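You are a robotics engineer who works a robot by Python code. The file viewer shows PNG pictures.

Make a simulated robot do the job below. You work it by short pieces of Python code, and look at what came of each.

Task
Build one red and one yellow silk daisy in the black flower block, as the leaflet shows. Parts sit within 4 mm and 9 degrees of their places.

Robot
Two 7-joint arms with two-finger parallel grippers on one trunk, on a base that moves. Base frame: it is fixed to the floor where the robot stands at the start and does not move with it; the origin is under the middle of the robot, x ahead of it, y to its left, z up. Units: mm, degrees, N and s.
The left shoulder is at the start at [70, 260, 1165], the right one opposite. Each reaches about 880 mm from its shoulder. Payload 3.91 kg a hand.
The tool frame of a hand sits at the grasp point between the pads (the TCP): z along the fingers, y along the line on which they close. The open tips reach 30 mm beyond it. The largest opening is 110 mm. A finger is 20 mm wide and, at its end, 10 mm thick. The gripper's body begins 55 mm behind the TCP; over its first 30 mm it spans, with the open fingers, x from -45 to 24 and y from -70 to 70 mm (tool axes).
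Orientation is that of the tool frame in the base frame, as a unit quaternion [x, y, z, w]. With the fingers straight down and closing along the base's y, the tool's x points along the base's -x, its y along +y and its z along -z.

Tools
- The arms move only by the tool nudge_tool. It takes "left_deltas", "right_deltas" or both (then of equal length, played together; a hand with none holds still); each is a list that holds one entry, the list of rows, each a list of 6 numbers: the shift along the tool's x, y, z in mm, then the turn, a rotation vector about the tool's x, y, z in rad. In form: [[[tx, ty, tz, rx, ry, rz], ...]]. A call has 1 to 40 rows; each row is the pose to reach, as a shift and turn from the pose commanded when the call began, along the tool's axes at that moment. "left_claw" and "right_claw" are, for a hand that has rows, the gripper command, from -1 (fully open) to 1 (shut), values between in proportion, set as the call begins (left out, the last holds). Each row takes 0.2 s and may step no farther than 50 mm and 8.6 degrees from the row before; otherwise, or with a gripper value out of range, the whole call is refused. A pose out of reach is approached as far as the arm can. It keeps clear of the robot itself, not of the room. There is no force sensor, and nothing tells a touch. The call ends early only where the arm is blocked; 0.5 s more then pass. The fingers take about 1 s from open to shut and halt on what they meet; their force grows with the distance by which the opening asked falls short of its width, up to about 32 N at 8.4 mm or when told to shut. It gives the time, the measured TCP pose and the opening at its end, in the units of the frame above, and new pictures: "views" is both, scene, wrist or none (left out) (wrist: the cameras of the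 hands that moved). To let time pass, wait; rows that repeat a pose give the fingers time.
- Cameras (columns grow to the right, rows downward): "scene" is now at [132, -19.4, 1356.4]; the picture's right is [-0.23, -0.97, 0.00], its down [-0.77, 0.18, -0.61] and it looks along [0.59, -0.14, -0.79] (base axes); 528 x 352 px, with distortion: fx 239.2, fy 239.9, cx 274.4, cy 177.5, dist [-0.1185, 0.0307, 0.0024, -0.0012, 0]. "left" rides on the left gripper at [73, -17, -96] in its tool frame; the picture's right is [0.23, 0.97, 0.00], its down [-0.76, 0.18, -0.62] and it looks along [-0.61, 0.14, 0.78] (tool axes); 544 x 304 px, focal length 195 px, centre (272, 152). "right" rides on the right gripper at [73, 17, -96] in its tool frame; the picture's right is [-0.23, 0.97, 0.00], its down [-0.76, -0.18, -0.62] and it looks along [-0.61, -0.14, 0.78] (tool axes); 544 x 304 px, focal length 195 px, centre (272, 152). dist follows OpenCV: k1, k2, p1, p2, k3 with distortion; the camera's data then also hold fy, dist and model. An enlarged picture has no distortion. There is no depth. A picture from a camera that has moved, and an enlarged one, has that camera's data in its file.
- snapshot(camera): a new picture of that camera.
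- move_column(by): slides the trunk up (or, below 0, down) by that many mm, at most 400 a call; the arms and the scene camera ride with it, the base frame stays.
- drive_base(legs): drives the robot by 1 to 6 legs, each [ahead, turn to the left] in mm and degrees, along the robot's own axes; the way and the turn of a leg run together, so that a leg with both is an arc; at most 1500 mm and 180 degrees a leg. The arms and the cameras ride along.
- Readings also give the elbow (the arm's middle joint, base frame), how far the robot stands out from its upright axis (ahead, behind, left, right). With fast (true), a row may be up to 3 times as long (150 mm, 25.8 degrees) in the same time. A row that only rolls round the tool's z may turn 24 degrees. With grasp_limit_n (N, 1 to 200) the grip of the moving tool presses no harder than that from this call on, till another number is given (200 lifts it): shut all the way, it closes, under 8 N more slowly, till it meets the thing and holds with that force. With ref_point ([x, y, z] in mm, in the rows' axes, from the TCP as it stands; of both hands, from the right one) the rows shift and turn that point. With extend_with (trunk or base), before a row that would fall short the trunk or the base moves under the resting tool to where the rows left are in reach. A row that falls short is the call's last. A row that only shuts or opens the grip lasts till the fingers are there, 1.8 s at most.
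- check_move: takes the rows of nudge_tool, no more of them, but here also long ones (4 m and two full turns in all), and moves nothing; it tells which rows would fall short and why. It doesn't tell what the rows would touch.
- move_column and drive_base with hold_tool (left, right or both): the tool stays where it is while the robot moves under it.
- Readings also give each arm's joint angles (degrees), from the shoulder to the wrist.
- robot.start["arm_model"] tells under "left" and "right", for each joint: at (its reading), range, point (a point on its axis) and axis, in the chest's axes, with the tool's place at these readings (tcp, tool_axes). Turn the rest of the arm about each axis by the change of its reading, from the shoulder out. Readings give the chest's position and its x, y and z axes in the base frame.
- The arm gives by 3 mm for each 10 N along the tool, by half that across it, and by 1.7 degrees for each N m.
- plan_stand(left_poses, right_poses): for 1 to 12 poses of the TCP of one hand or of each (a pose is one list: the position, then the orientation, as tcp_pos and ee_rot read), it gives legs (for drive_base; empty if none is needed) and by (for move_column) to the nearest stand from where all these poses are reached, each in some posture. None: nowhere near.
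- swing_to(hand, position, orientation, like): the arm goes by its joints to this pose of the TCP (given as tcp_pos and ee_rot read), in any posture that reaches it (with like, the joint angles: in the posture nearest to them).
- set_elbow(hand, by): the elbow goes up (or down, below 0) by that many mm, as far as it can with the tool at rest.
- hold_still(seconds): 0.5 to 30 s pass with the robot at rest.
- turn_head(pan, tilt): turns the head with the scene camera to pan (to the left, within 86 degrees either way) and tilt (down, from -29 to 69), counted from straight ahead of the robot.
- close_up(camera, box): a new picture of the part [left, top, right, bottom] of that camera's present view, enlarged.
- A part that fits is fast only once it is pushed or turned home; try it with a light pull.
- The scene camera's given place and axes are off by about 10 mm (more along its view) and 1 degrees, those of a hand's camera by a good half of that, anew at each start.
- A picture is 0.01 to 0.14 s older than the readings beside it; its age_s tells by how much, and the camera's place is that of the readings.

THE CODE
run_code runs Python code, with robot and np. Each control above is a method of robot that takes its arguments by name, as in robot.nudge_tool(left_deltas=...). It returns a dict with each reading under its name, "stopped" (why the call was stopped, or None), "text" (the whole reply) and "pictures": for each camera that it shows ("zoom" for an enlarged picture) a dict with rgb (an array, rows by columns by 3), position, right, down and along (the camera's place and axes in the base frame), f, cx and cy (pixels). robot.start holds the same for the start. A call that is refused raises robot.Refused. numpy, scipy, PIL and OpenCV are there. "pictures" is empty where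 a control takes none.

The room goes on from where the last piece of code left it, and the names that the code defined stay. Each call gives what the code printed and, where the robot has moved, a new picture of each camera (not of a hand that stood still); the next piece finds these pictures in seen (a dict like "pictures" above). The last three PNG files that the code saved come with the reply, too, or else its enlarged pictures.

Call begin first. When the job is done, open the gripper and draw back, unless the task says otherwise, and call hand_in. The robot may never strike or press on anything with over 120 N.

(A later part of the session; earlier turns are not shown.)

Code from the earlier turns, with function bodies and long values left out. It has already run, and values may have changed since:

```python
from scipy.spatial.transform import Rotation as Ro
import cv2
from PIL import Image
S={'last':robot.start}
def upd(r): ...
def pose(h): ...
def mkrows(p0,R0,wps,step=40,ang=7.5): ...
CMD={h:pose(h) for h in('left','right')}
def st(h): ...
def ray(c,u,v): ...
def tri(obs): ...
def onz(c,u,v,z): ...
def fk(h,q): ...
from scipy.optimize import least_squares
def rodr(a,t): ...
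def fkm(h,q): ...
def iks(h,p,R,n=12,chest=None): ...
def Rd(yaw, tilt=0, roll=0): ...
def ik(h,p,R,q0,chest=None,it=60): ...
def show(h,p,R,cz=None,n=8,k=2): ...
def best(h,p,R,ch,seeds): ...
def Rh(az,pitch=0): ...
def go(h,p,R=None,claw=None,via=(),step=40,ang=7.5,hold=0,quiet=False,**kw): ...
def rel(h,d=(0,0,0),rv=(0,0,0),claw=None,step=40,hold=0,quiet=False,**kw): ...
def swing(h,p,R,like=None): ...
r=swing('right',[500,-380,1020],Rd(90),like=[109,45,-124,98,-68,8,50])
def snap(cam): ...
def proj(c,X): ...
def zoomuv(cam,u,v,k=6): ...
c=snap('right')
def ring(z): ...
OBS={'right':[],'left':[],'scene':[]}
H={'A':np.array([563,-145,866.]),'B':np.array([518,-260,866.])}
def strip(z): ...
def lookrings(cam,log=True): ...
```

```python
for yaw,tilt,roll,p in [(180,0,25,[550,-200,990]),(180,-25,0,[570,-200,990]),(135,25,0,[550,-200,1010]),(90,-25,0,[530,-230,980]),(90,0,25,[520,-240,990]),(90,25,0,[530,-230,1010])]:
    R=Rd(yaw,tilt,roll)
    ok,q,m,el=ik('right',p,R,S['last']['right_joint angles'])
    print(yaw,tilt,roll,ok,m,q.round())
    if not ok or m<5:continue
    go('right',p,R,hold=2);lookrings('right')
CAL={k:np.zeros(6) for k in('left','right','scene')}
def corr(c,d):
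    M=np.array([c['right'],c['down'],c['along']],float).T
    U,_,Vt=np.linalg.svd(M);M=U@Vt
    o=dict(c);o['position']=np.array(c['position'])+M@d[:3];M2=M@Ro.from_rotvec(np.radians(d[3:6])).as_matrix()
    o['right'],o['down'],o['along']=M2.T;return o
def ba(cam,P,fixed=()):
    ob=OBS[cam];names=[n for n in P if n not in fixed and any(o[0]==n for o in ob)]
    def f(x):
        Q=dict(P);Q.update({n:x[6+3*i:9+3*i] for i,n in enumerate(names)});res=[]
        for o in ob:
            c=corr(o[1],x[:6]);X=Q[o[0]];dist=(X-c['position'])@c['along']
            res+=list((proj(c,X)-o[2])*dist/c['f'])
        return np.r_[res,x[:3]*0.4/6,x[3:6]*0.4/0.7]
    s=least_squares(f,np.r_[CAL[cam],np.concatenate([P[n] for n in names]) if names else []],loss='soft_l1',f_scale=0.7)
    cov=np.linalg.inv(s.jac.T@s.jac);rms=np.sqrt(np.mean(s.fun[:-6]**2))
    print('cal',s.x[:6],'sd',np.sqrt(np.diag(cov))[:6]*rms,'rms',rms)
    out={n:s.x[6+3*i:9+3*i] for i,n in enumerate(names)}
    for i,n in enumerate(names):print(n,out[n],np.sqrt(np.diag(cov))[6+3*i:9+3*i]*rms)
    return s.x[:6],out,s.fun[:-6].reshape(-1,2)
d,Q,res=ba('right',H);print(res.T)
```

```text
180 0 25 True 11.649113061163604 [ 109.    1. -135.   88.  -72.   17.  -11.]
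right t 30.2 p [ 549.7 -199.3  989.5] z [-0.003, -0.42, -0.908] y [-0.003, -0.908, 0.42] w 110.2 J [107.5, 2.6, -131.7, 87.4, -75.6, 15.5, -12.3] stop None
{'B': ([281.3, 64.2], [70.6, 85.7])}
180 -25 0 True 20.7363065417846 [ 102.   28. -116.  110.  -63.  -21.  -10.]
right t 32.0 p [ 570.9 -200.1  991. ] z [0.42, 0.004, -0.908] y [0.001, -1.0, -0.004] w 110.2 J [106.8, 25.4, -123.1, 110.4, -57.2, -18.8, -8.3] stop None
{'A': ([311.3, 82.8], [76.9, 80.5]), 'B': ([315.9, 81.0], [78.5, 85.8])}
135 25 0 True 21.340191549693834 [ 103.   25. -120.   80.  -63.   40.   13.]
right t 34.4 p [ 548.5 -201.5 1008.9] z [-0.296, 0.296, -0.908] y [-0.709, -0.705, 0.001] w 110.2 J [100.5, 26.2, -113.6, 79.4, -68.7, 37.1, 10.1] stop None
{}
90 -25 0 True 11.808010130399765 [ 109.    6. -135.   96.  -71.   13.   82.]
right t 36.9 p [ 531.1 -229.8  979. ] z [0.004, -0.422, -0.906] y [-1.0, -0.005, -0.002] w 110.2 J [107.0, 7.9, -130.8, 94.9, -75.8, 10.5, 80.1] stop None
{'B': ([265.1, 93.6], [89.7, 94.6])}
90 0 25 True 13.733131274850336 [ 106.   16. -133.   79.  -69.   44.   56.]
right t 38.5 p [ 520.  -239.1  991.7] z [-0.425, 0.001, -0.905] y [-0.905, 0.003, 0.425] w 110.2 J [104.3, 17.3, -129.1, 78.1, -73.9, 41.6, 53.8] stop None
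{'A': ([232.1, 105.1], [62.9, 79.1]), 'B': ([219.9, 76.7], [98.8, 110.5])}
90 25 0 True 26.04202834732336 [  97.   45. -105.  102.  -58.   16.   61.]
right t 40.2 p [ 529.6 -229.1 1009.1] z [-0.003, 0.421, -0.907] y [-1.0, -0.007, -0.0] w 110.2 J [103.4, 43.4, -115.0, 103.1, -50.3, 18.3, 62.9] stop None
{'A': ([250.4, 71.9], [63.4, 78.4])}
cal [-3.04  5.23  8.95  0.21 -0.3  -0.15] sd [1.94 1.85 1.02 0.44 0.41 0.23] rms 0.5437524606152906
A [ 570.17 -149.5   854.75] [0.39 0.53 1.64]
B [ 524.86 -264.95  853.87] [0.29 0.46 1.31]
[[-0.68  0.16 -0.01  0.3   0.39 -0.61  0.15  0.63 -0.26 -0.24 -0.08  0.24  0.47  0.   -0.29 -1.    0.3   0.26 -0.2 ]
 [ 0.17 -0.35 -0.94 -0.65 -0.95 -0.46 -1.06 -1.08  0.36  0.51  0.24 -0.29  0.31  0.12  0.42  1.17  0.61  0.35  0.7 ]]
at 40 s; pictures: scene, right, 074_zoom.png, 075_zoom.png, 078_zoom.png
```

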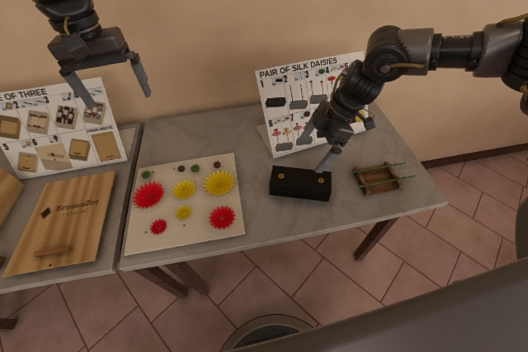

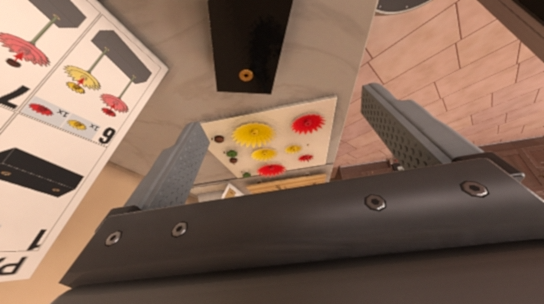

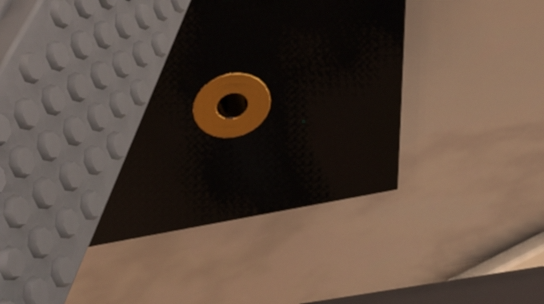

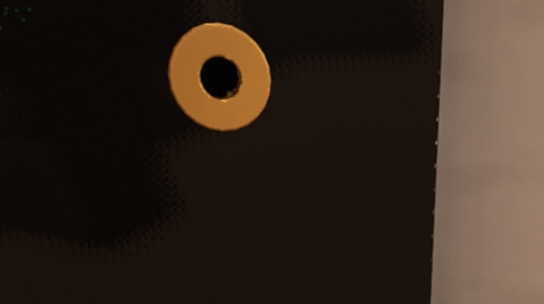

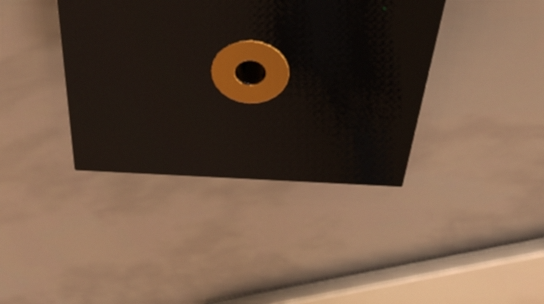

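```python
CAL['right']=d;H.update(Q)
go('right',[515,-470,990],Rd(90),hold=2)
def toolcam(c,h):
    p,R=pose(h);o=dict(c);o['position']=R.inv().apply(np.array(c['position'])-p)
    for k in('right','down','along'):o[k]=R.inv().apply(c[k])
    return o
def draw(z,pts,col=(0,255,255),s=1,im=None):
    if im is None: im=cv2.resize(z['rgb'],None,fx=s,fy=s,interpolation=cv2.INTER_CUBIC)
    for X in pts:
        u,v=proj(z,X)*s-0.5
        if abs(u)<5000 and abs(v)<5000: cv2.drawMarker(im,(int(round(u)),int(round(v))),col,cv2.MARKER_CROSS,9,1)
    return im
def save(n,im): Image.fromarray(np.ascontiguousarray(im)).save(n+'.png')
c=snap('right');tc=toolcam(c,'right');print(strip(tc))
ims=[]
for sg in(-1,1):
    uv=proj(tc,[0,sg*55,22]);z=zoomuv('right',*uv,k=5)
    pts=[[x,sg*y,30] for x in(-10,10) for y in(55,65)]
    im=draw(toolcam(z,'right'),pts,(255,0,0),2);im=draw(toolcam(corr(z,CAL['right']),'right'),pts,(0,255,255),2,im);ims.append(im)
save('f',np.vstack(ims))
```

```text
right t 42.2 p [ 512.9 -472.6  990.7] z [0.001, 0.004, -1.0] y [-1.0, 0.003, -0.001] w 110.2 J [110.3, 54.6, -126.5, 92.7, -69.7, 10.8, 36.6] stop None
{'position': array([ 70.34,  16.76, -96.32]), 'right': array([-0.23,  0.97, -0.  ]), 'down': array([-0.76, -0.18, -0.62]), 'along': array([-0.61, -0.14,  0.78]), 'f': 195.4, 'cx': 272.0, 'cy': 152.0, 'age_s': 0.033}
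at 42 s; pictures: scene, right, f.png
```

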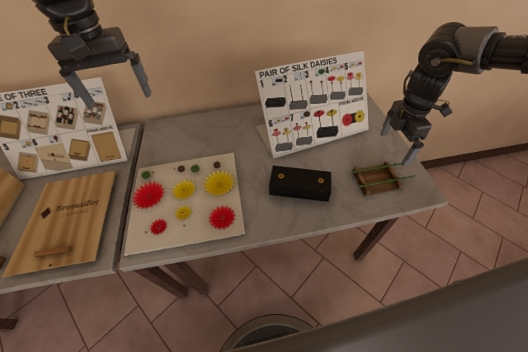

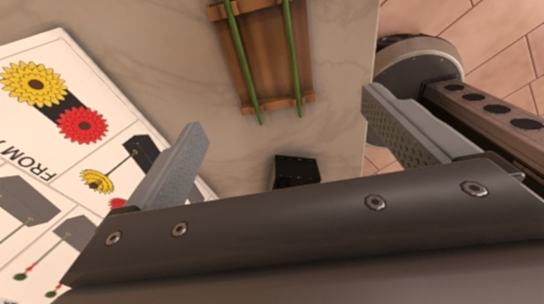

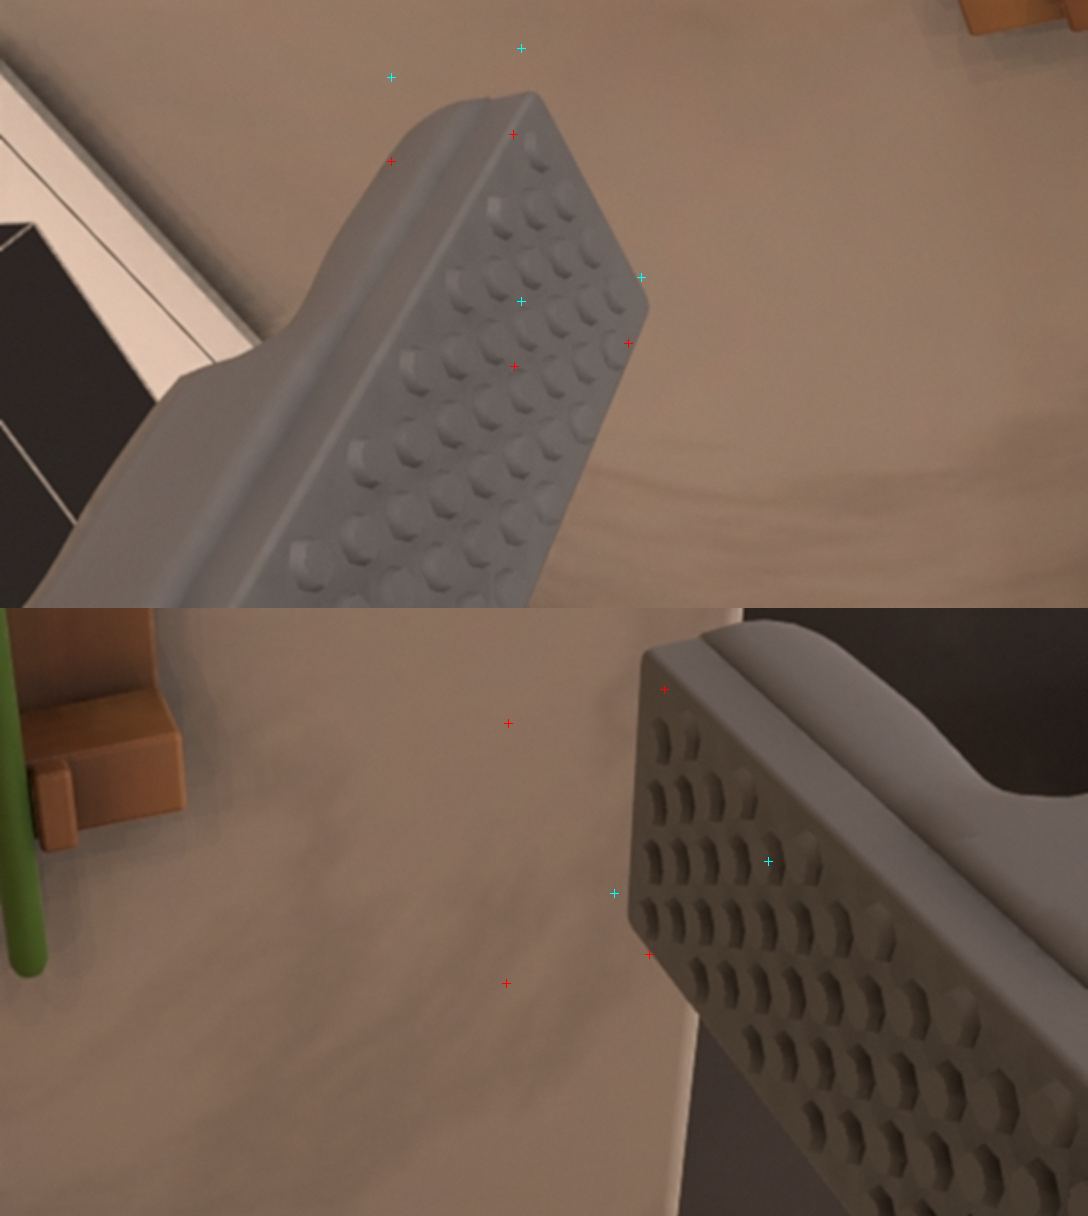

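```python
def rep(h='right'):
    c=snap(h);p,R=pose(h)
    print(p,S['last'][h+'_ee_rot'],'cam',c['position'],np.round(c['along'],4).tolist(),toolcam(c,h)['position'],'fk',fkm(h,S['last'][h+'_joint angles'])[0]+S['last']['chest position'],S['last']['chest position'])
rep()
for i in range(3):
    upd(robot.hold_still(seconds=0.5));rep()
for i in range(4):
    upd(robot.nudge_tool(right_deltas=[[[0,0,0,0,0,0]]]));rep()
for i in range(6):
    upd(robot.nudge_tool(right_deltas=[[[0,0,(-1)**i*2,0,0,0]]]));rep()
```

```text
[ 512.9 -472.6  990.7] [-0.706, 0.708, 0.001, 0.002] cam [ 495.8 -543.3 1086.7] [0.1447, 0.6085, -0.7802] [ 70.34  16.76 -96.32] fk [ 512.49 -471.72  989.83] [0.7, 1.1, 1263.2]
[ 512.9 -472.6  990.6] [-0.706, 0.708, 0.001, 0.002] cam [ 495.8 -543.4 1086.6] [0.145, 0.6087, -0.7801] [ 70.44  16.76 -96.32] fk [ 511.19 -472.82  989.83] [-0.6, 0.0, 1263.2]
[ 512.9 -472.7  990.6] [-0.706, 0.708, 0.001, 0.002] cam [ 495.8 -543.5 1086.6] [0.145, 0.6089, -0.7799] [ 70.44  16.76 -96.32] fk [ 511.19 -472.92  989.83] [-0.6, -0.1, 1263.2]
[ 512.9 -472.7  990.6] [-0.706, 0.708, 0.001, 0.002] cam [ 495.8 -543.5 1086.5] [0.145, 0.6089, -0.7799] [ 70.44  16.76 -96.22] fk [ 511.19 -473.02  989.83] [-0.6, -0.2, 1263.2]
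[ 512.8 -472.7  990.6] [-0.705, 0.709, 0.001, 0.002] cam [ 495.7 -543.5 1086.6] [0.1451, 0.6089, -0.7799] [ 70.49  16.56 -96.32] fk [ 511.09 -472.92  989.83] [-0.7, -0.1, 1263.2]
[ 512.9 -472.7  990.6] [-0.705, 0.709, 0.001, 0.002] cam [ 495.7 -543.5 1086.6] [0.1451, 0.6089, -0.7798] [ 70.49  16.66 -96.32] fk [ 511.19 -473.02  989.83] [-0.6, -0.2, 1263.2]
[ 512.8 -472.7  990.6] [-0.705, 0.709, 0.001, 0.002] cam [ 495.7 -543.5 1086.6] [0.1451, 0.6089, -0.7799] [ 70.49  16.56 -96.32] fk [ 511.09 -473.02  989.83] [-0.7, -0.2, 1263.2]
[ 512.9 -472.7  990.6] [-0.705, 0.709, 0.001, 0.002] cam [ 495.7 -543.5 1086.6] [0.1451, 0.6089, -0.7798] [ 70.49  16.66 -96.32] fk [ 511.19 -473.02  989.83] [-0.6, -0.2, 1263.2]
[ 513.  -471.1  987.6] [-0.705, 0.709, 0.001, 0.002] cam [ 495.9 -544.3 1084.9] [0.144, 0.6097, -0.7794] [ 72.88  16.55 -97.63] fk [ 512.19 -471.65  988.3 ] [-0.6, -0.2, 1263.2]
[ 513.9 -471.4  989.7] [-0.705, 0.709, 0.001, 0.002] cam [ 496.5 -543.7 1086.5] [0.1451, 0.6094, -0.7795] [ 71.99  16.85 -97.13] fk [ 512.1  -471.66  989.07] [-0.6, -0.2, 1263.2]
[ 513.9 -472.   987.9] [-0.705, 0.709, 0.001, 0.002] cam [ 495.6 -543.9 1083.6] [0.1443, 0.6085, -0.7803] [ 71.6   17.76 -96.03] fk [ 512.75 -472.27  987.73] [-0.6, -0.2, 1263.2]
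[ 514.6 -472.   990.1] [-0.705, 0.709, 0.001, 0.002] cam [ 496.9 -543.6 1086. ] [0.1442, 0.6091, -0.7799] [ 71.29  17.16 -96.23] fk [ 513.14 -472.13  989.7 ] [-0.7, -0.2, 1263.2]
[ 513.4 -471.9  987.2] [-0.706, 0.708, 0.001, 0.002] cam [ 495.9 -544.  1083.6] [0.1451, 0.6075, -0.781] [ 71.74  17.16 -96.73] fk [ 511.81 -471.69  987.06] [-0.7, -0.1, 1263.2]
[ 513.4 -472.   989. ] [-0.705, 0.709, 0.001, 0.002] cam [ 495.1 -542.1 1085.2] [0.1432, 0.6079, -0.781] [ 69.79  17.77 -96.52] fk [ 512.75 -470.99  989.15] [-0.6, -0.1, 1263.2]
at 48 s; pictures: scene
```

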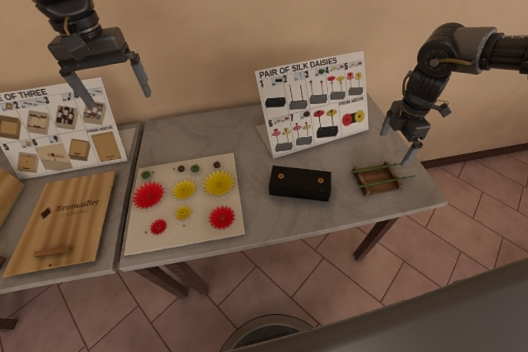

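```python
def go(h,p,R=None,claw=None,via=(),step=40,ang=7.5,hold=1,quiet=False,**kw):
    p0,R0=CMD[h];p=np.array(p,float)
    if R is None:R=R0
    rows=mkrows(p0,R0,list(via)+[(p,R)],step,ang);rows+= [rows[-1]]*hold
    assert len(rows)<=40,len(rows)
    a={h+'_deltas':[rows]}
    if claw is not None:a[h+'_claw']=claw
    r=upd(robot.nudge_tool(**a,**kw))
    bad=[l for l in r['text'].split('\n') if 'reach' in l or 'block' in l or 'short' in l]
    CMD[h]=(p,R)
    if bad or r['stopped']:
        print('!!',bad,r['stopped']);CMD[h]=pose(h);st(h);raise RuntimeError('move stopped')
    if not quiet:st(h)
    return r
def st(h):
    p,R=pose(h); r=S['last'];cp,cR=CMD[h]
    print(h,'t',r['time_s'],'p',p,'err',p-cp,np.degrees((R*cR.inv()).as_rotvec()),'w',r[h+'_grip_width'],'J',np.round(r[h+'_joint angles']).astype(int).tolist())
def rel(h,d=(0,0,0),rv=(0,0,0),**kw):
    p0,R0=CMD[h]
    return go(h,p0+np.array(d,float),Ro.from_rotvec(np.radians(rv))*R0,**kw)
def swing(h,p,R,like=None):
    a=dict(hand=h,position=list(map(float,p)),orientation=list(map(float,R.as_quat())))
    if like is not None:a['like']=list(map(float,like))
    r=upd(robot.swing_to(**a));CMD[h]=(np.array(p,float),R)
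    if r['stopped']:print('!!',r['stopped']);CMD[h]=pose(h)
    st(h);return r
# fingertip observations
FT={}
c=snap('right');tcz=[]
for sg,uvs in ((-1,[(537,89),(651,306)]),(1,[(642,42),(627,314)])):
    uv=proj(tc,[0,sg*55,22]);z=zoomuv('right',*uv,k=5);t=strip(toolcam(z,'right'));t['position']=np.array([72.6,17,-96.2])
    rr=np.array([-0.2258,0.9742,0]);al=np.array([-0.6078,-0.1409,0.7815]);al/=np.linalg.norm(al);t['right'],t['along'],t['down']=rr,al,np.cross(al,rr)
    for x,q in zip((10,-10),uvs):
        n='f%d%d'%(sg,x);FT[n]=np.array([x,sg*55.1,30.]);OBS['right'].append((n,t,np.array(q)/2+0.25,None))
print(np.round(toolcam(c,'right')['along'],4).tolist(),np.round(toolcam(c,'right')['right'],4).tolist())
d,Q,res=ba('right',{**H,**FT},fixed=FT);print(res.T)
CAL['right']=d;H.update(Q)
swing('right',[515,-520,990],Rd(90),like=S['last']['right_joint angles'])
V1=corr(snap('right'),d)
z1=corr(zoomuv('right',265,80,k=1.8),d);save('a',cv2.resize(z1['rgb'],None,fx=2,fy=2,interpolation=cv2.INTER_CUBIC))
```

```text
[-0.6054, -0.1387, 0.7838] [-0.2249, 0.9744, -0.0013]
cal [-4.94  3.78  9.4  -0.07  0.09  0.04] sd [0.72 0.83 0.54 0.27 0.18 0.17] rms 0.5285208450953309
A [ 570.05 -149.52  854.64] [0.32 0.41 1.36]
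B [ 524.84 -264.86  853.99] [0.28 0.36 1.23]
[[-0.93  0.14  0.16  0.32  0.42 -0.49  0.05  0.71 -0.25 -0.3   0.15  0.26  0.47  0.08 -0.18 -0.78  0.31  0.17 -0.42 -0.12  0.22 -0.16 -0.24]
 [ 0.14 -0.46 -0.97 -0.91 -0.88 -0.19 -1.02 -1.1   0.3   0.41  0.25 -0.24  0.31  0.41  0.41  1.29  0.93  0.51  0.39 -0.52  0.01 -0.24  0.45]]
right t 49.2 p [ 515.3 -520.5  990.4] err [ 0.3 -0.5  0.4] [ 0.41 -0.08 -0.32] w 110.2 J [110, 57, -128, 85, -70, 13, 27]
at 49 s; pictures: scene, right, a.png
```

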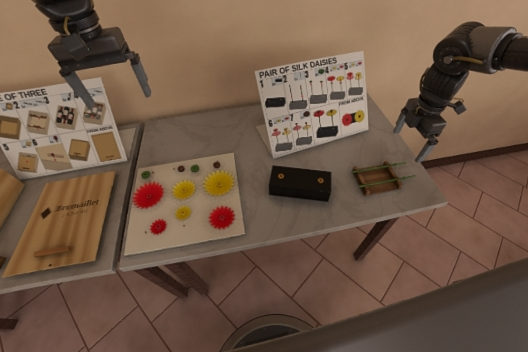

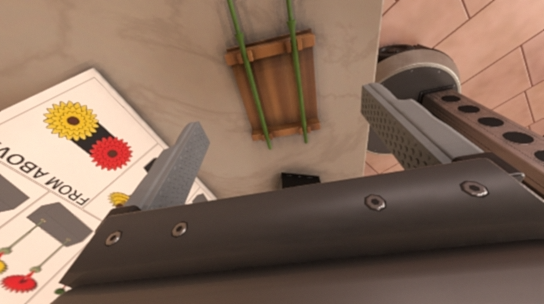

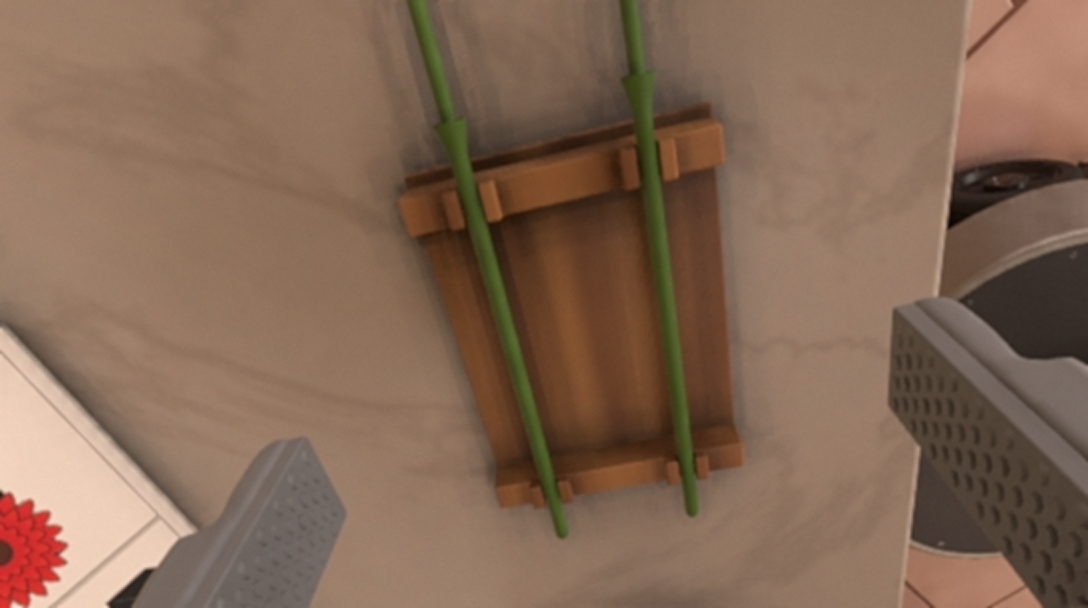

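```python
go('right',[545,-490,980],Rd(175),hold=2)
z2=corr(zoomuv('right',272,90,k=1.8),d);save('b',cv2.resize(z2['rgb'],None,fx=2,fy=2,interpolation=cv2.INTER_CUBIC))
go('right',[470,-490,980],Rd(5),via=[([515,-490,990],Rd(90))],hold=2)
z3=corr(zoomuv('right',272,90,k=1.8),d);save('c',cv2.resize(z3['rgb'],None,fx=2,fy=2,interpolation=cv2.INTER_CUBIC))
```

```text
right t 52.0 p [ 544.4 -491.   980.2] err [-0.6 -1.   0.2] [-0.11  0.    0.07] w 110.2 J [108, 50, -129, 82, -67, 15, -54]
right t 57.3 p [ 470.5 -489.9  979.7] err [ 0.5  0.1 -0.3] [ 0.24 -0.33 -0.19] w 110.2 J [106, 63, -118, 100, -75, 5, 120]
at 57 s; pictures: scene, right, b.png, c.png
```

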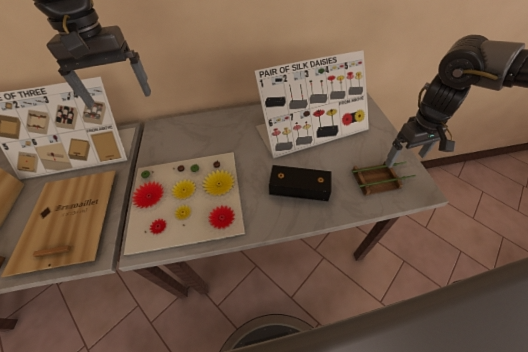

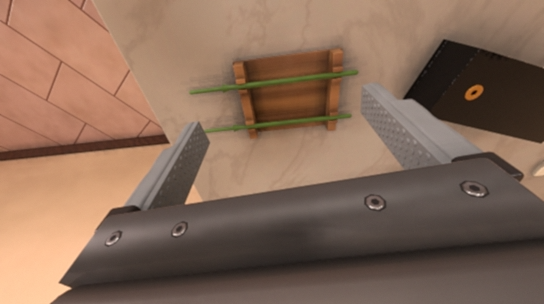

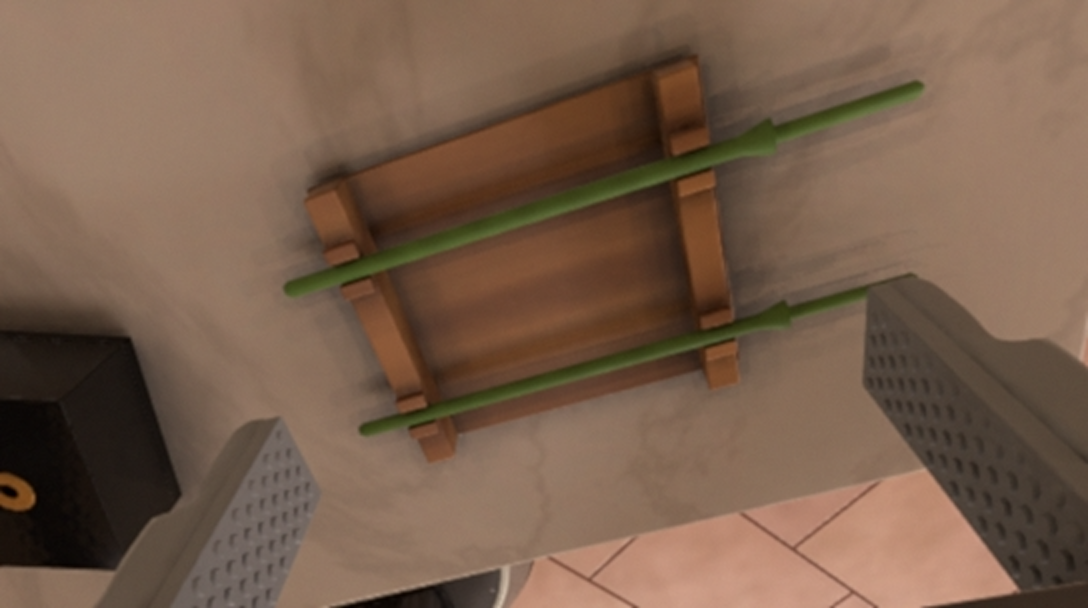

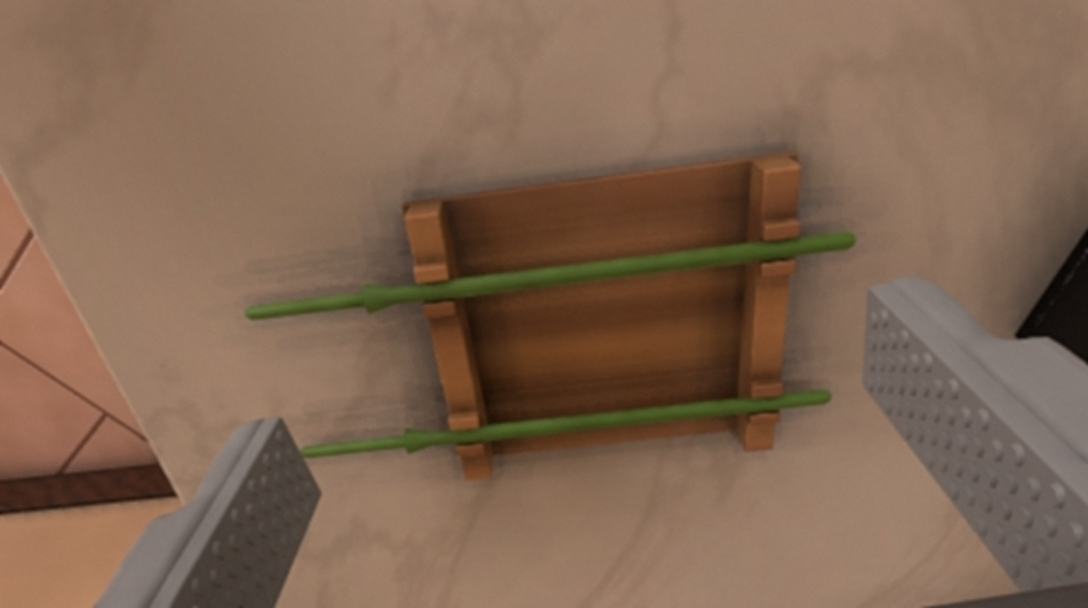

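```python
def T(*o): return tri([(c,u/2+.25,v/2+.25) for c,u,v in o])
nf=T((z1,692,511),(z2,365,430),(z3,848,241));ff=T((z1,562,532),(z2,291,290),(z3,825,397))
nc=T((z1,638,76),(z2,788,314),(z3,368,298));fc=T((z1,451,124),(z2,773,136),(z3,408,441))
print(nf,nc,ff,fc,sep='\n')
print('rackfloor',T((z2,697,57),(z3,466,455)),T((z1,709,104),(z3,404,205)))
print('tip',onz(z3,246/2,314/2,nc[0][2]),onz(z2,924/2,89/2,fc[0][2]))
print('rail top',T((z1,722,122),(z3,408,207)), T((z1,741,447),(z3,797,158)))
print(np.linalg.norm(nf[0]-nc[0]),np.linalg.norm(ff[0]-fc[0]))
```

```text
(array([ 492.49, -391.03,  825.06]), [0.6, 0.45, 0.2])
(array([ 488.4 , -558.51,  824.7 ]), [0.36, 0.89, 0.67])
(array([ 552.33, -392.3 ,  824.51]), [0.81, 0.62, 0.26])
(array([ 548.19, -559.81,  824.91]), [0.37, 0.9, 0.55])
rackfloor (array([ 572.98, -543.83,  801.17]), [1.47, 1.47]) (array([ 465.13, -542.17,  800.59]), [0.13, 0.13])
tip [ 487.3 -603.2  824.7] [ 547.14 -605.42  824.91]
rail top (array([ 463.19, -538.18,  813.24]), [0.01, 0.01]) (array([ 467.21, -405.9 ,  806.06]), [1.88, 1.88])
167.5336571667535 167.56370422974499
at 57 s; pictures: none, as the robot has not moved
```

```python
go('right',[492,-494,960],Rd(88.6))
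print(show('left',[600,150,960],Rd(-70),None,12,4))
swing('left',[600,150,960],Rd(-70),like=[100,14,-116,77,-69,15,84])
```

```text
right t 60.1 p [ 492.2 -495.2  958.3] err [ 0.2 -1.2 -1.7] [0.08 0.24 0.19] w 110.2 J [106, 59, -125, 93, -68, 7, 34]
[(18, [99, 12, -119, 76, -66, 15, 85], [444, 311, 1309])]
left t 61.9 p [599.2 150.5 959.6] err [-0.8  0.5 -0.4] [ 0.09 -0.07 -0.3 ] w 110.1 J [97, 13, -114, 75, -70, 12, 83]
at 62 s; pictures: scene, right, left
```

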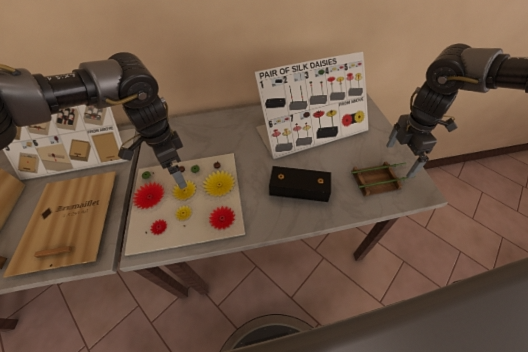

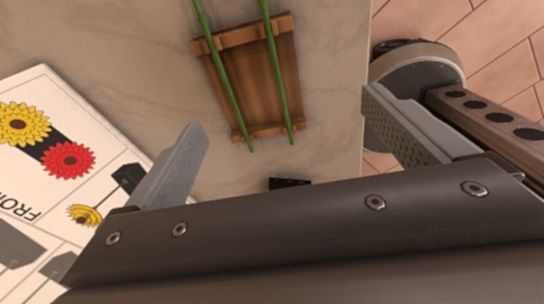

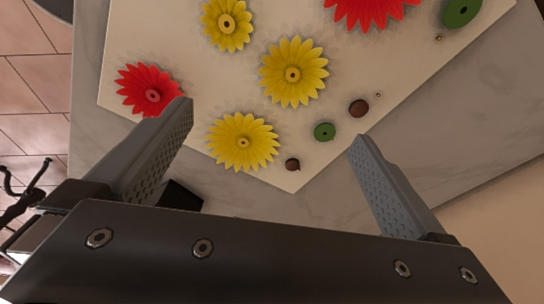

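```python
def mosaic(ims,nc=2):
    h=max(i.shape[0] for i in ims);w=max(i.shape[1] for i in ims)
    ims=[np.pad(i,((0,h-i.shape[0]),(0,w-i.shape[1]),(0,0))) for i in ims]
    while len(ims)%nc:ims.append(np.zeros_like(ims[0]))
    return np.vstack([np.hstack(ims[i:i+nc]) for i in range(0,len(ims),nc)])
def up(im,s=2): return cv2.resize(im,None,fx=s,fy=s,interpolation=cv2.INTER_CUBIC)
zs=[zoomuv('left',*uv) for uv in [(227,24),(293,75),(152,95),(243,142),(345,118),(293,165)]]
save('a',mosaic([z['rgb'] for z in zs]))
fz=[zoomuv('left',183,110,k=5),zoomuv('left',362,152,k=5)]
save('f',np.vstack([up(z['rgb']) for z in fz]))
```

```text
at 62 s; pictures: a.png, f.png
```

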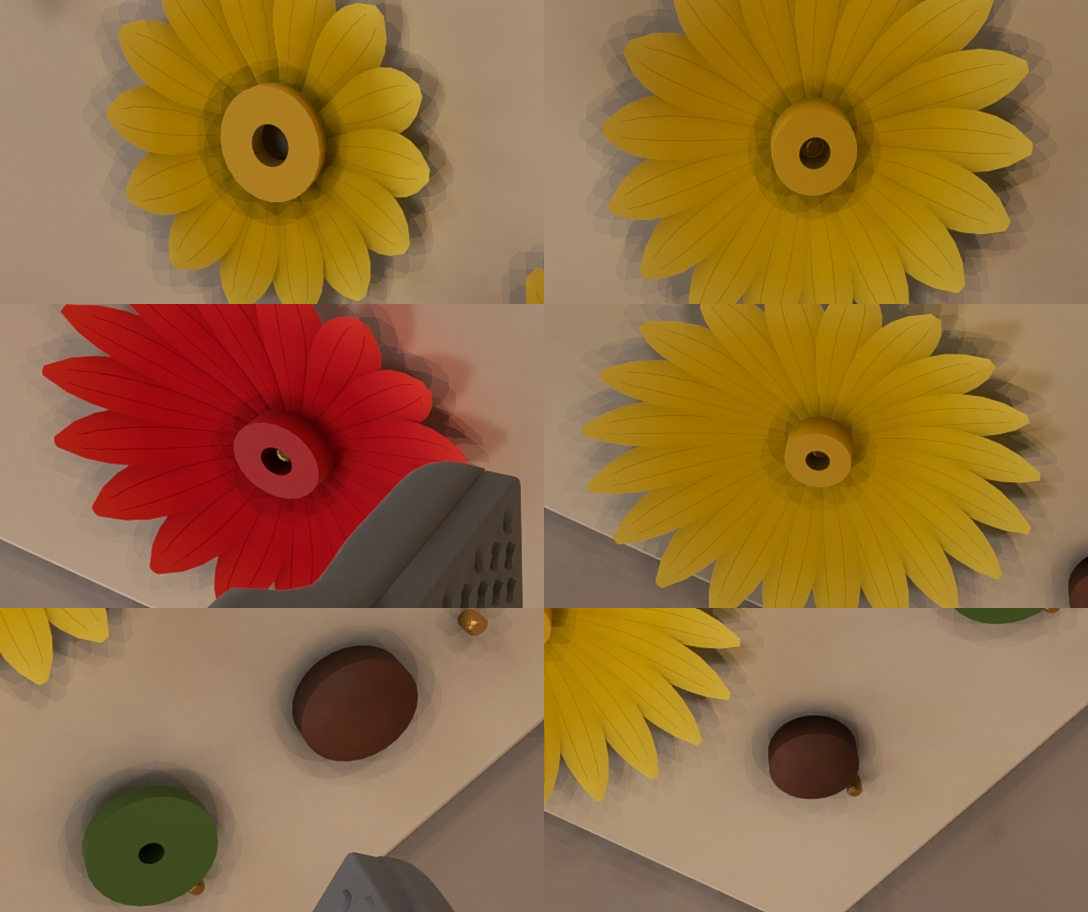

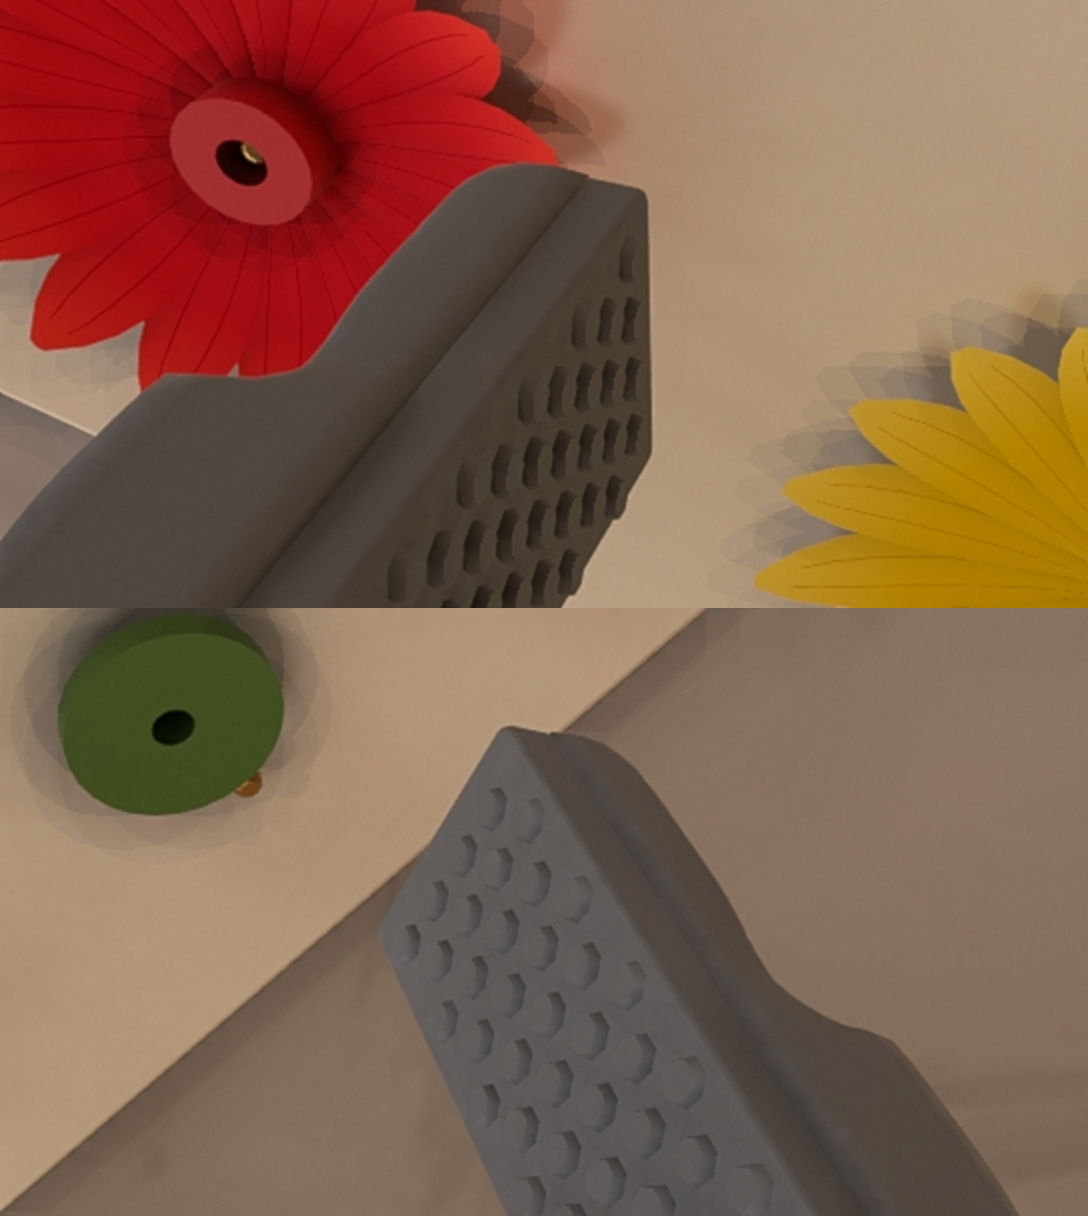

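```python
def hole(z,uv,dia,sr=None,dbg=False):
    im=cv2.GaussianBlur(z['rgb'].astype(np.float32),(0,0),0.8).max(2)
    sr=sr or dia*2
    a=cv2.GaussianBlur(im,(0,0),dia*0.28);b=cv2.GaussianBlur(im,(0,0),dia*0.9);sc=a/(b+1)
    yy,xx=np.mgrid[:im.shape[0],:im.shape[1]];sc[np.hypot(xx-uv[0],yy-uv[1])>sr]=9
    v,u=np.unravel_index(sc.argmin(),sc.shape)
    if sc[v,u]>0.75:return None
    rr=np.hypot(xx-u,yy-v);top=np.median(im[(rr>dia*.7)&(rr<dia*.95)]);lo=np.percentile(im[rr<dia*.35],30)
    m=((im<lo+0.6*(top-lo))&(rr<dia*0.9)).astype(np.uint8)
    n,lab,stt,_=cv2.connectedComponentsWithStats(m)
    if n<2:return None
    k=1+stt[1:,4].argmax();pts=np.argwhere(lab==k)[:,::-1].astype(np.int32)
    hull=cv2.convexHull(pts);mm=np.zeros_like(m);cv2.fillConvexPoly(mm,hull,1)
    cs,_=cv2.findContours(mm,cv2.RETR_EXTERNAL,cv2.CHAIN_APPROX_NONE)
    if len(cs[0])<12:return None
    e=cv2.fitEllipse(cs[0])
    if not(0.7<max(e[1])/dia<1.35):return None
    if abs(cv2.contourArea(cs[0])/(np.pi*e[1][0]*e[1][1]/4)-1)>0.05:return None
    return np.array(e[0])+0.5,np.array(e[1])+1
c=snap('left')
M={n:onz(c,*uv,825) for n,uv in dict(ys=(227,24),ym=(293,75),rm=(152,95),yl=(243,142),g2=(325,132),g1=(464,10)).items()}
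M['rl']=np.array([625,275,825.]);M['rs']=np.array([505,236,825.]);print(M)
TH=[]
def thumb(z,uv,s=136,mark=True):
    im=z['rgb'].copy()
    if mark:cv2.drawMarker(im,(int(uv[0]),int(uv[1])),(0,255,255),cv2.MARKER_CROSS,7,1)
    return cv2.getRectSubPix(im,(s,s),(float(uv[0]),float(uv[1])))
def visible(cam,uv):
    u,v=uv
    if cam=='right':u=544-u
    return 8<u<536 and 8<v<195+u*0.1
def lookholes(cam,P,sr=10,log=True):
    c=corr(snap(cam),CAL[cam]);got={}
    for n,X in P.items():
        dist=(X-c['position'])@c['along'];uv=proj(c,X)
        if dist<30 or not visible(cam,uv):continue
        z=zoomuv(cam,*uv);zc=corr(z,CAL[cam]);k=z['f']/dist
        e=hole(z,proj(zc,X),5.6*k,sr*k)
        if e is not None:
            got[n]=(strip(z),e[0],e[1]);TH.append(thumb(z,e[0]))
            if log:OBS[cam].append((n,strip(z),e[0],e[1]))
    print(list(got));return got
lookholes('left',M)
# fingertips of the left hand
for sg,z,uvs in ((-1,fz[0],[(647,190),(652,460)]),(1,fz[1],[(507,724-608),(378,930-608)])):
    t=strip(z);t['position']=np.array([72.6,-17,-96.2])
    rr=np.array([0.2258,0.9742,0]);al=np.array([-0.6078,0.1409,0.7815]);al/=np.linalg.norm(al);t['right'],t['along'],t['down']=rr,al,np.cross(al,rr)
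    for x,q in zip((10,-10),uvs): OBS['left'].append(('f%d%d'%(sg,x),t,np.array(q)/2+0.25,None))
for yaw,tilt,roll,p in [(-70,0,0,[590,230,960]),(-20,0,0,[540,200,950]),(-120,0,0,[620,230,960]),(-180,0,0,[640,170,950])]:
    R=Rd(yaw,tilt,roll)
    ok,q,m,el=ik('left',p,R,S['last']['left_joint angles'])
    if not ok or m<5:print('skip',yaw,ok,m);continue
    go('left',p,R,hold=2);lookholes('left',M,sr=16)
save('a',mosaic(TH,8))
```

```text
{'ys': array([533.41, 170.97, 825.  ]), 'ym': array([617.37, 166.91, 825.  ]), 'rm': array([487.36,  54.81, 825.  ]), 'yl': array([613.12,  52.15, 825.  ]), 'g2': array([700.89, 129.07, 825.  ]), 'g1': array([717.93, 303.43, 825.  ]), 'rl': array([625., 275., 825.]), 'rs': array([505., 236., 825.])}
['ys', 'ym', 'rm', 'yl', 'g2']
left t 63.2 p [590.4 231.1 960.7] err [0.4 1.1 0.7] [ 0.09 -0.07 -0.21] w 110.1 J [98, 24, -115, 82, -70, 10, 78]
['ys', 'ym', 'yl', 'g2', 'g1', 'rl']
left t 65.2 p [541.2 201.4 950.6] err [1.2 1.4 0.6] [-0.06 -0.34 -0.04] w 110.1 J [97, 24, -113, 95, -69, 4, 140]
['ys', 'ym', 'g2', 'g1', 'rl', 'rs']
left t 68.5 p [620.2 230.3 960.1] err [0.2 0.3 0.1] [-0.04 -0.16  0.  ] w 110.1 J [102, 18, -128, 75, -60, 20, 28]
['ys', 'ym', 'rm', 'yl', 'g2', 'rl', 'rs']
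left t 70.9 p [641.  170.7 948.7] err [ 1.   0.7 -1.3] [0.23 0.   0.11] w 110.1 J [98, 8, -126, 63, -62, 23, -32]
['ys', 'ym', 'rm', 'yl', 'g2', 'rl', 'rs']
at 71 s; pictures: scene, left, a.png
```

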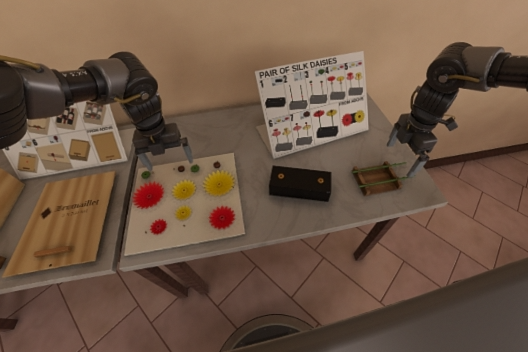

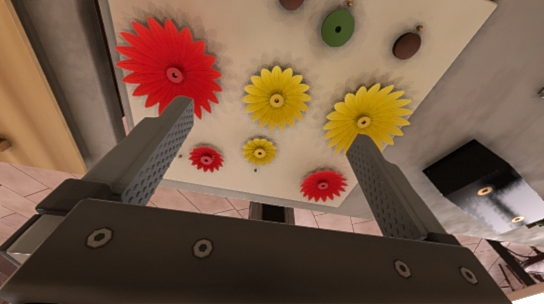

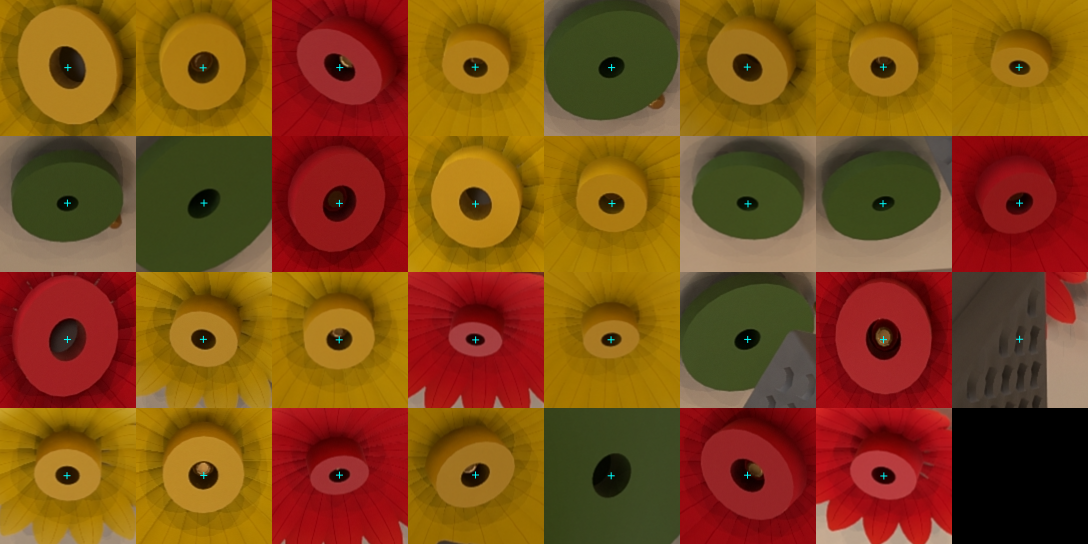

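```python
idx=[i for i,o in enumerate(OBS['left']) if o[0]=='rs'];del OBS['left'][idx[1]]
d,Q,res=ba('left',{**M,**FT},fixed=FT);CAL['left']=d;M.update(Q)
TH=[]
for yaw,tilt,roll,p in [(-180,-25,0,[650,170,940]),(-180,25,0,[620,170,990]),(-135,0,-25,[620,150,960]),(-90,25,0,[600,200,980]),(-90,-20,0,[600,190,930]),(-90,0,-25,[560,150,950]),(-45,25,0,[560,190,990]),(-45,0,0,[500,130,920])]:
    R=Rd(yaw,tilt,roll)
    ok,q,m,el=ik('left',p,R,S['last']['left_joint angles'])
    if not ok or m<8:print('skip',yaw,ok,m);continue
    go('left',p,R,hold=2);lookholes('left',M,sr=3);lookrings('left')
save('a',mosaic(TH,8))
d,Q,res=ba('left',{**M,**FT,**H},fixed=FT);print(np.abs(res).max(1))
```

```text
cal [-3.88 -4.84 11.29  0.14  0.12 -0.12] sd [0.52 0.45 0.54 0.16 0.12 0.12] rms 0.38562169140718666
ys [531.68 166.43 812.37] [0.28 0.28 0.92]
ym [615.81 162.59 812.37] [0.23 0.25 0.91]
rm [485.91  48.35 809.89] [0.74 0.88 1.58]
yl [612.98  45.8  810.74] [0.36 0.64 1.22]
g2 [699.88 123.85 814.39] [0.43 0.4  1.11]
g1 [714.59 298.7  814.47] [1.26 0.55 1.77]
rl [618.56 278.58 813.05] [0.33 0.34 0.89]
rs [500.11 242.1  812.19] [0.38 0.42 1.03]
left t 72.3 p [651.  168.  940.2] err [ 1.  -2.   0.2] [0.22 0.04 0.05] w 110.1 J [98, 17, -124, 86, -51, -14, -20]
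['ym', 'yl', 'g2', 'g1']
{}
skip -180 False 1.8932126977233565e-08
skip -135 False 1.8474111129762605e-12
left t 75.8 p [601.  198.5 980.4] err [ 1.  -1.5  0.4] [ 0.35 -0.   -0.  ] w 110.1 J [89, 34, -96, 80, -64, 17, 50]
['ys', 'ym', 'rm', 'yl', 'g2']
{}
left t 77.6 p [600.1 190.  930.1] err [0.1 0.  0.1] [-0.05  0.07  0.09] w 110.1 J [95, 2, -126, 66, -78, 10, 62]
['ys', 'ym', 'g2', 'g1', 'rl', 'rs']
{}
left t 79.2 p [559.1 149.9 951.3] err [-0.9 -0.1  1.3] [-0.04 -0.11  0.18] w 110.1 J [98, 0, -134, 56, -72, 50, 51]
['ys', 'ym', 'rm', 'yl']
{}
left t 81.6 p [560.6 189.8 991. ] err [ 0.6 -0.2  1. ] [-0.09  0.16  0.03] w 110.1 J [95, 39, -103, 109, -56, -10, 112]
['ym', 'yl', 'g2']
{'A': ([249.3, 150.5], [23.0, 67.1])}
left t 83.3 p [501.3 131.1 919.8] err [ 1.3  1.1 -0.2] [ 0.04  0.11 -0.03] w 110.1 J [93, 17, -110, 100, -71, 0, 127]
['ys', 'rm', 'yl', 'g2', 'g1', 'rl']
{}
Traceback (most recent call last):
  File "code24", line 11, in <module>
    d,Q,res=ba('left',{**M,**FT,**H},fixed=FT);print(np.abs(res).max(1))
            ~~^^^^^^^^^^^^^^^^^^^^^^^^^^^^^^^^
  File "code15", line 23, in ba
    cov=np.linalg.inv(s.jac.T@s.jac);rms=np.sqrt(np.mean(s.fun[:-6]**2))
numpy.linalg.LinAlgError: Singular matrix
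at 83 s; pictures: scene, left, a.png
```

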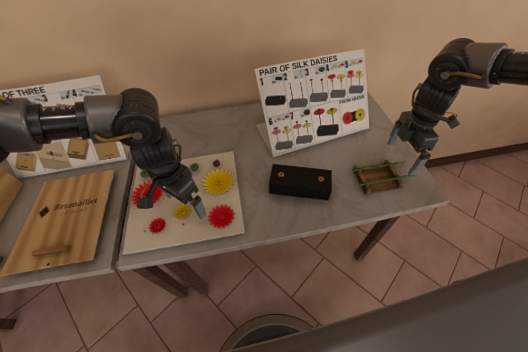

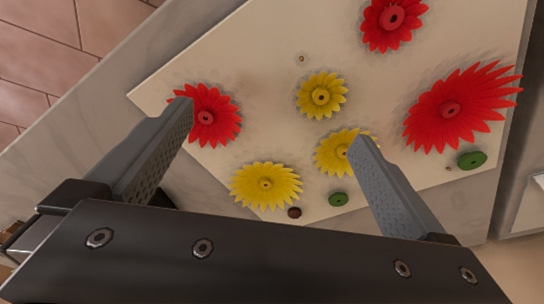

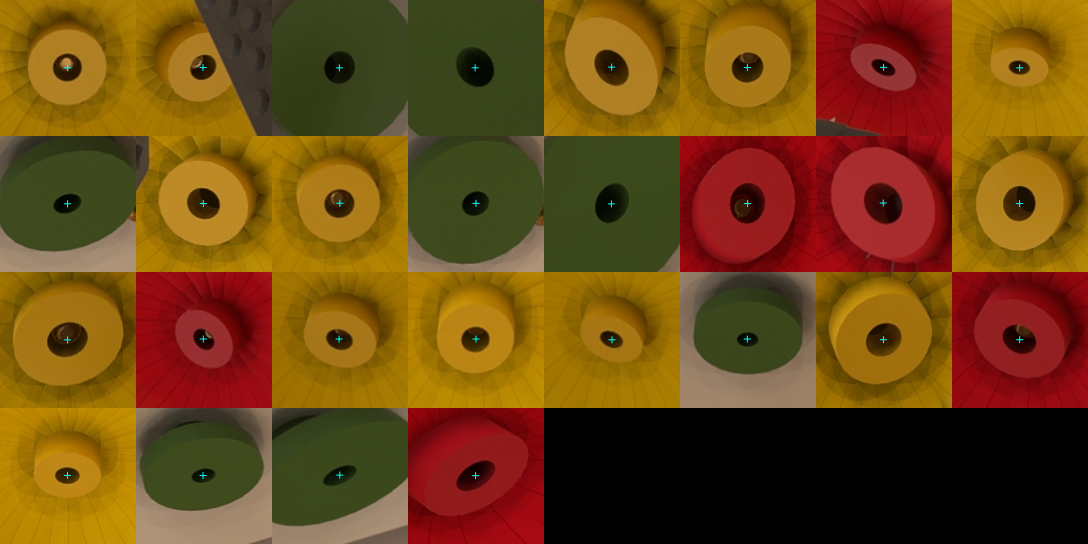

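```python
d,Q,res=ba('left',{**M,**FT,**H},fixed={**FT,**H});print(np.abs(res).max(1));CAL['left']=d;M.update(Q)
for n in M:
    s=[]
    for o in OBS['left']:
        if o[0]==n:
            c=corr(o[1],d);v=M[n]-c['position'];dist=v@c['along'];cs=dist/np.linalg.norm(v)
            if cs>0.93:s.append(max(o[3])*dist/c['f'])
    print(n,np.round(s,2))
for n in H:
    print(n,np.round([max(o[3])*((H[n]-corr(o[1],CAL['right'])['position'])@o[1]['along'])/o[1]['f'] for o in OBS['right'] if o[0]==n],1))
for p,az,pt in [([590,0,900],-100,20),([590,0,900],-100,0),([590,-20,900],-90,35),([520,20,930],-70,30),([560,-30,900],-80,45)]:
    print(p,az,pt,'camtop',show('left',p,Rh(az,pt),None,10,2),'cambot',show('left',p,Rd(az,90-pt),None,10,2))
```

```text
cal [-4.67 -6.13 11.13 -0.46  0.23  0.14] sd [0.63 0.57 0.5  0.16 0.13 0.11] rms 0.6519148398448783
ys [532.25 166.7  815.25] [0.34 0.37 0.88]
ym [615.59 162.21 815.02] [0.32 0.36 0.99]
rm [487.7   51.09 815.47] [0.57 0.91 1.14]
yl [612.43  47.18 815.22] [0.38 0.7  1.09]
g2 [698.59 124.17 818.37] [0.55 0.46 1.07]
g1 [713.32 296.85 818.76] [0.81 0.61 1.17]
rl [618.78 277.42 815.76] [0.46 0.44 0.88]
rs [501.28 241.51 814.77] [0.61 0.53 1.36]
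[1.16 0.64 0.7  0.41 0.66 1.05 1.12 0.43 0.27 0.3  0.51 0.59 0.3  0.19 0.19 0.52 0.89 0.62 0.62 0.46 0.44 0.59 0.74 0.85 1.   1.02 0.59 0.2  0.43 0.4  0.55
 0.81 0.49 0.43 0.23 0.66 0.59 0.57 1.22 1.28 0.91 0.99 1.31 0.83 0.56 0.4  0.79 0.7  0.76 1.54 1.25 1.63 1.62 0.57 0.22 0.83 2.4  0.34 0.73 1.08 0.67 0.57
 0.23]
ys [6.1  5.9  6.24 6.27]
ym [5.92 6.02 5.97 6.01 6.05 5.97]
rm [5.93 6.03 6.06 6.34]
yl [6.   6.01 5.9  5.82 6.25 5.91]
g2 [6.13 5.88 6.06 6.25 5.89 5.95]
g1 []
rl [6.25]
rs [6.17]
A [17.  17.4 17.4 18.5 19.2 19.4 17.3 17.7 17.3]
B [17.2 18.8 18.5 18.6 17.8 17.3 18.  18.  18.2 19. ]
[590, 0, 900] -100 20 camtop [(39, [68, 17, -98, 58, -22, 48, -133], [413, 344, 1114]), (1, [68, -13, 75, 10, 83, -82, -13], [421, 201, 1122])] cambot [(39, [65, 16, -84, 54, -41, 45, 33], [408, 334, 1098]), (22, [61, 12, -68, 44, -62, 38, 16], [406, 308, 1084])]
[590, 0, 900] -100 0 camtop [(36, [59, 13, -94, 44, -4, 68, -126], [391, 318, 1060]), (36, [59, 13, -101, 43, 14, 68, -111], [390, 316, 1058])] cambot [(35, [59, 12, -86, 41, -24, 68, 38], [393, 310, 1062])]
[590, -20, 900] -90 35 camtop [(42, [70, 19, -92, 71, -33, 20, -127], [416, 352, 1127]), (34, [63, 17, -75, 68, -48, 14, -138], [403, 343, 1093])] cambot [(41, [65, 18, -81, 70, -43, 17, 46], [408, 348, 1104]), (25, [57, 14, -60, 65, -59, 8, 34], [393, 328, 1066])]
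[520, 20, 930] -70 30 camtop [(38, [50, 33, -68, 106, -34, -14, -120], [331, 444, 1049])] cambot [(39, [45, 32, -61, 105, -39, -15, 58], [319, 435, 1028]), (32, [37, 26, -44, 104, -52, -19, 53], [297, 407, 987])]
[560, -30, 900] -80 45 camtop [(42, [72, 19, -94, 86, -36, -2, -112], [419, 357, 1140]), (36, [63, 19, -77, 84, -48, -7, -120], [402, 353, 1095])] cambot [(37, [64, 19, -78, 84, -47, -6, 61], [403, 354, 1098]), (24, [55, 16, -60, 82, -60, -14, 52], [383, 336, 1053])]
at 83 s; pictures: none, as the robot has not moved
```

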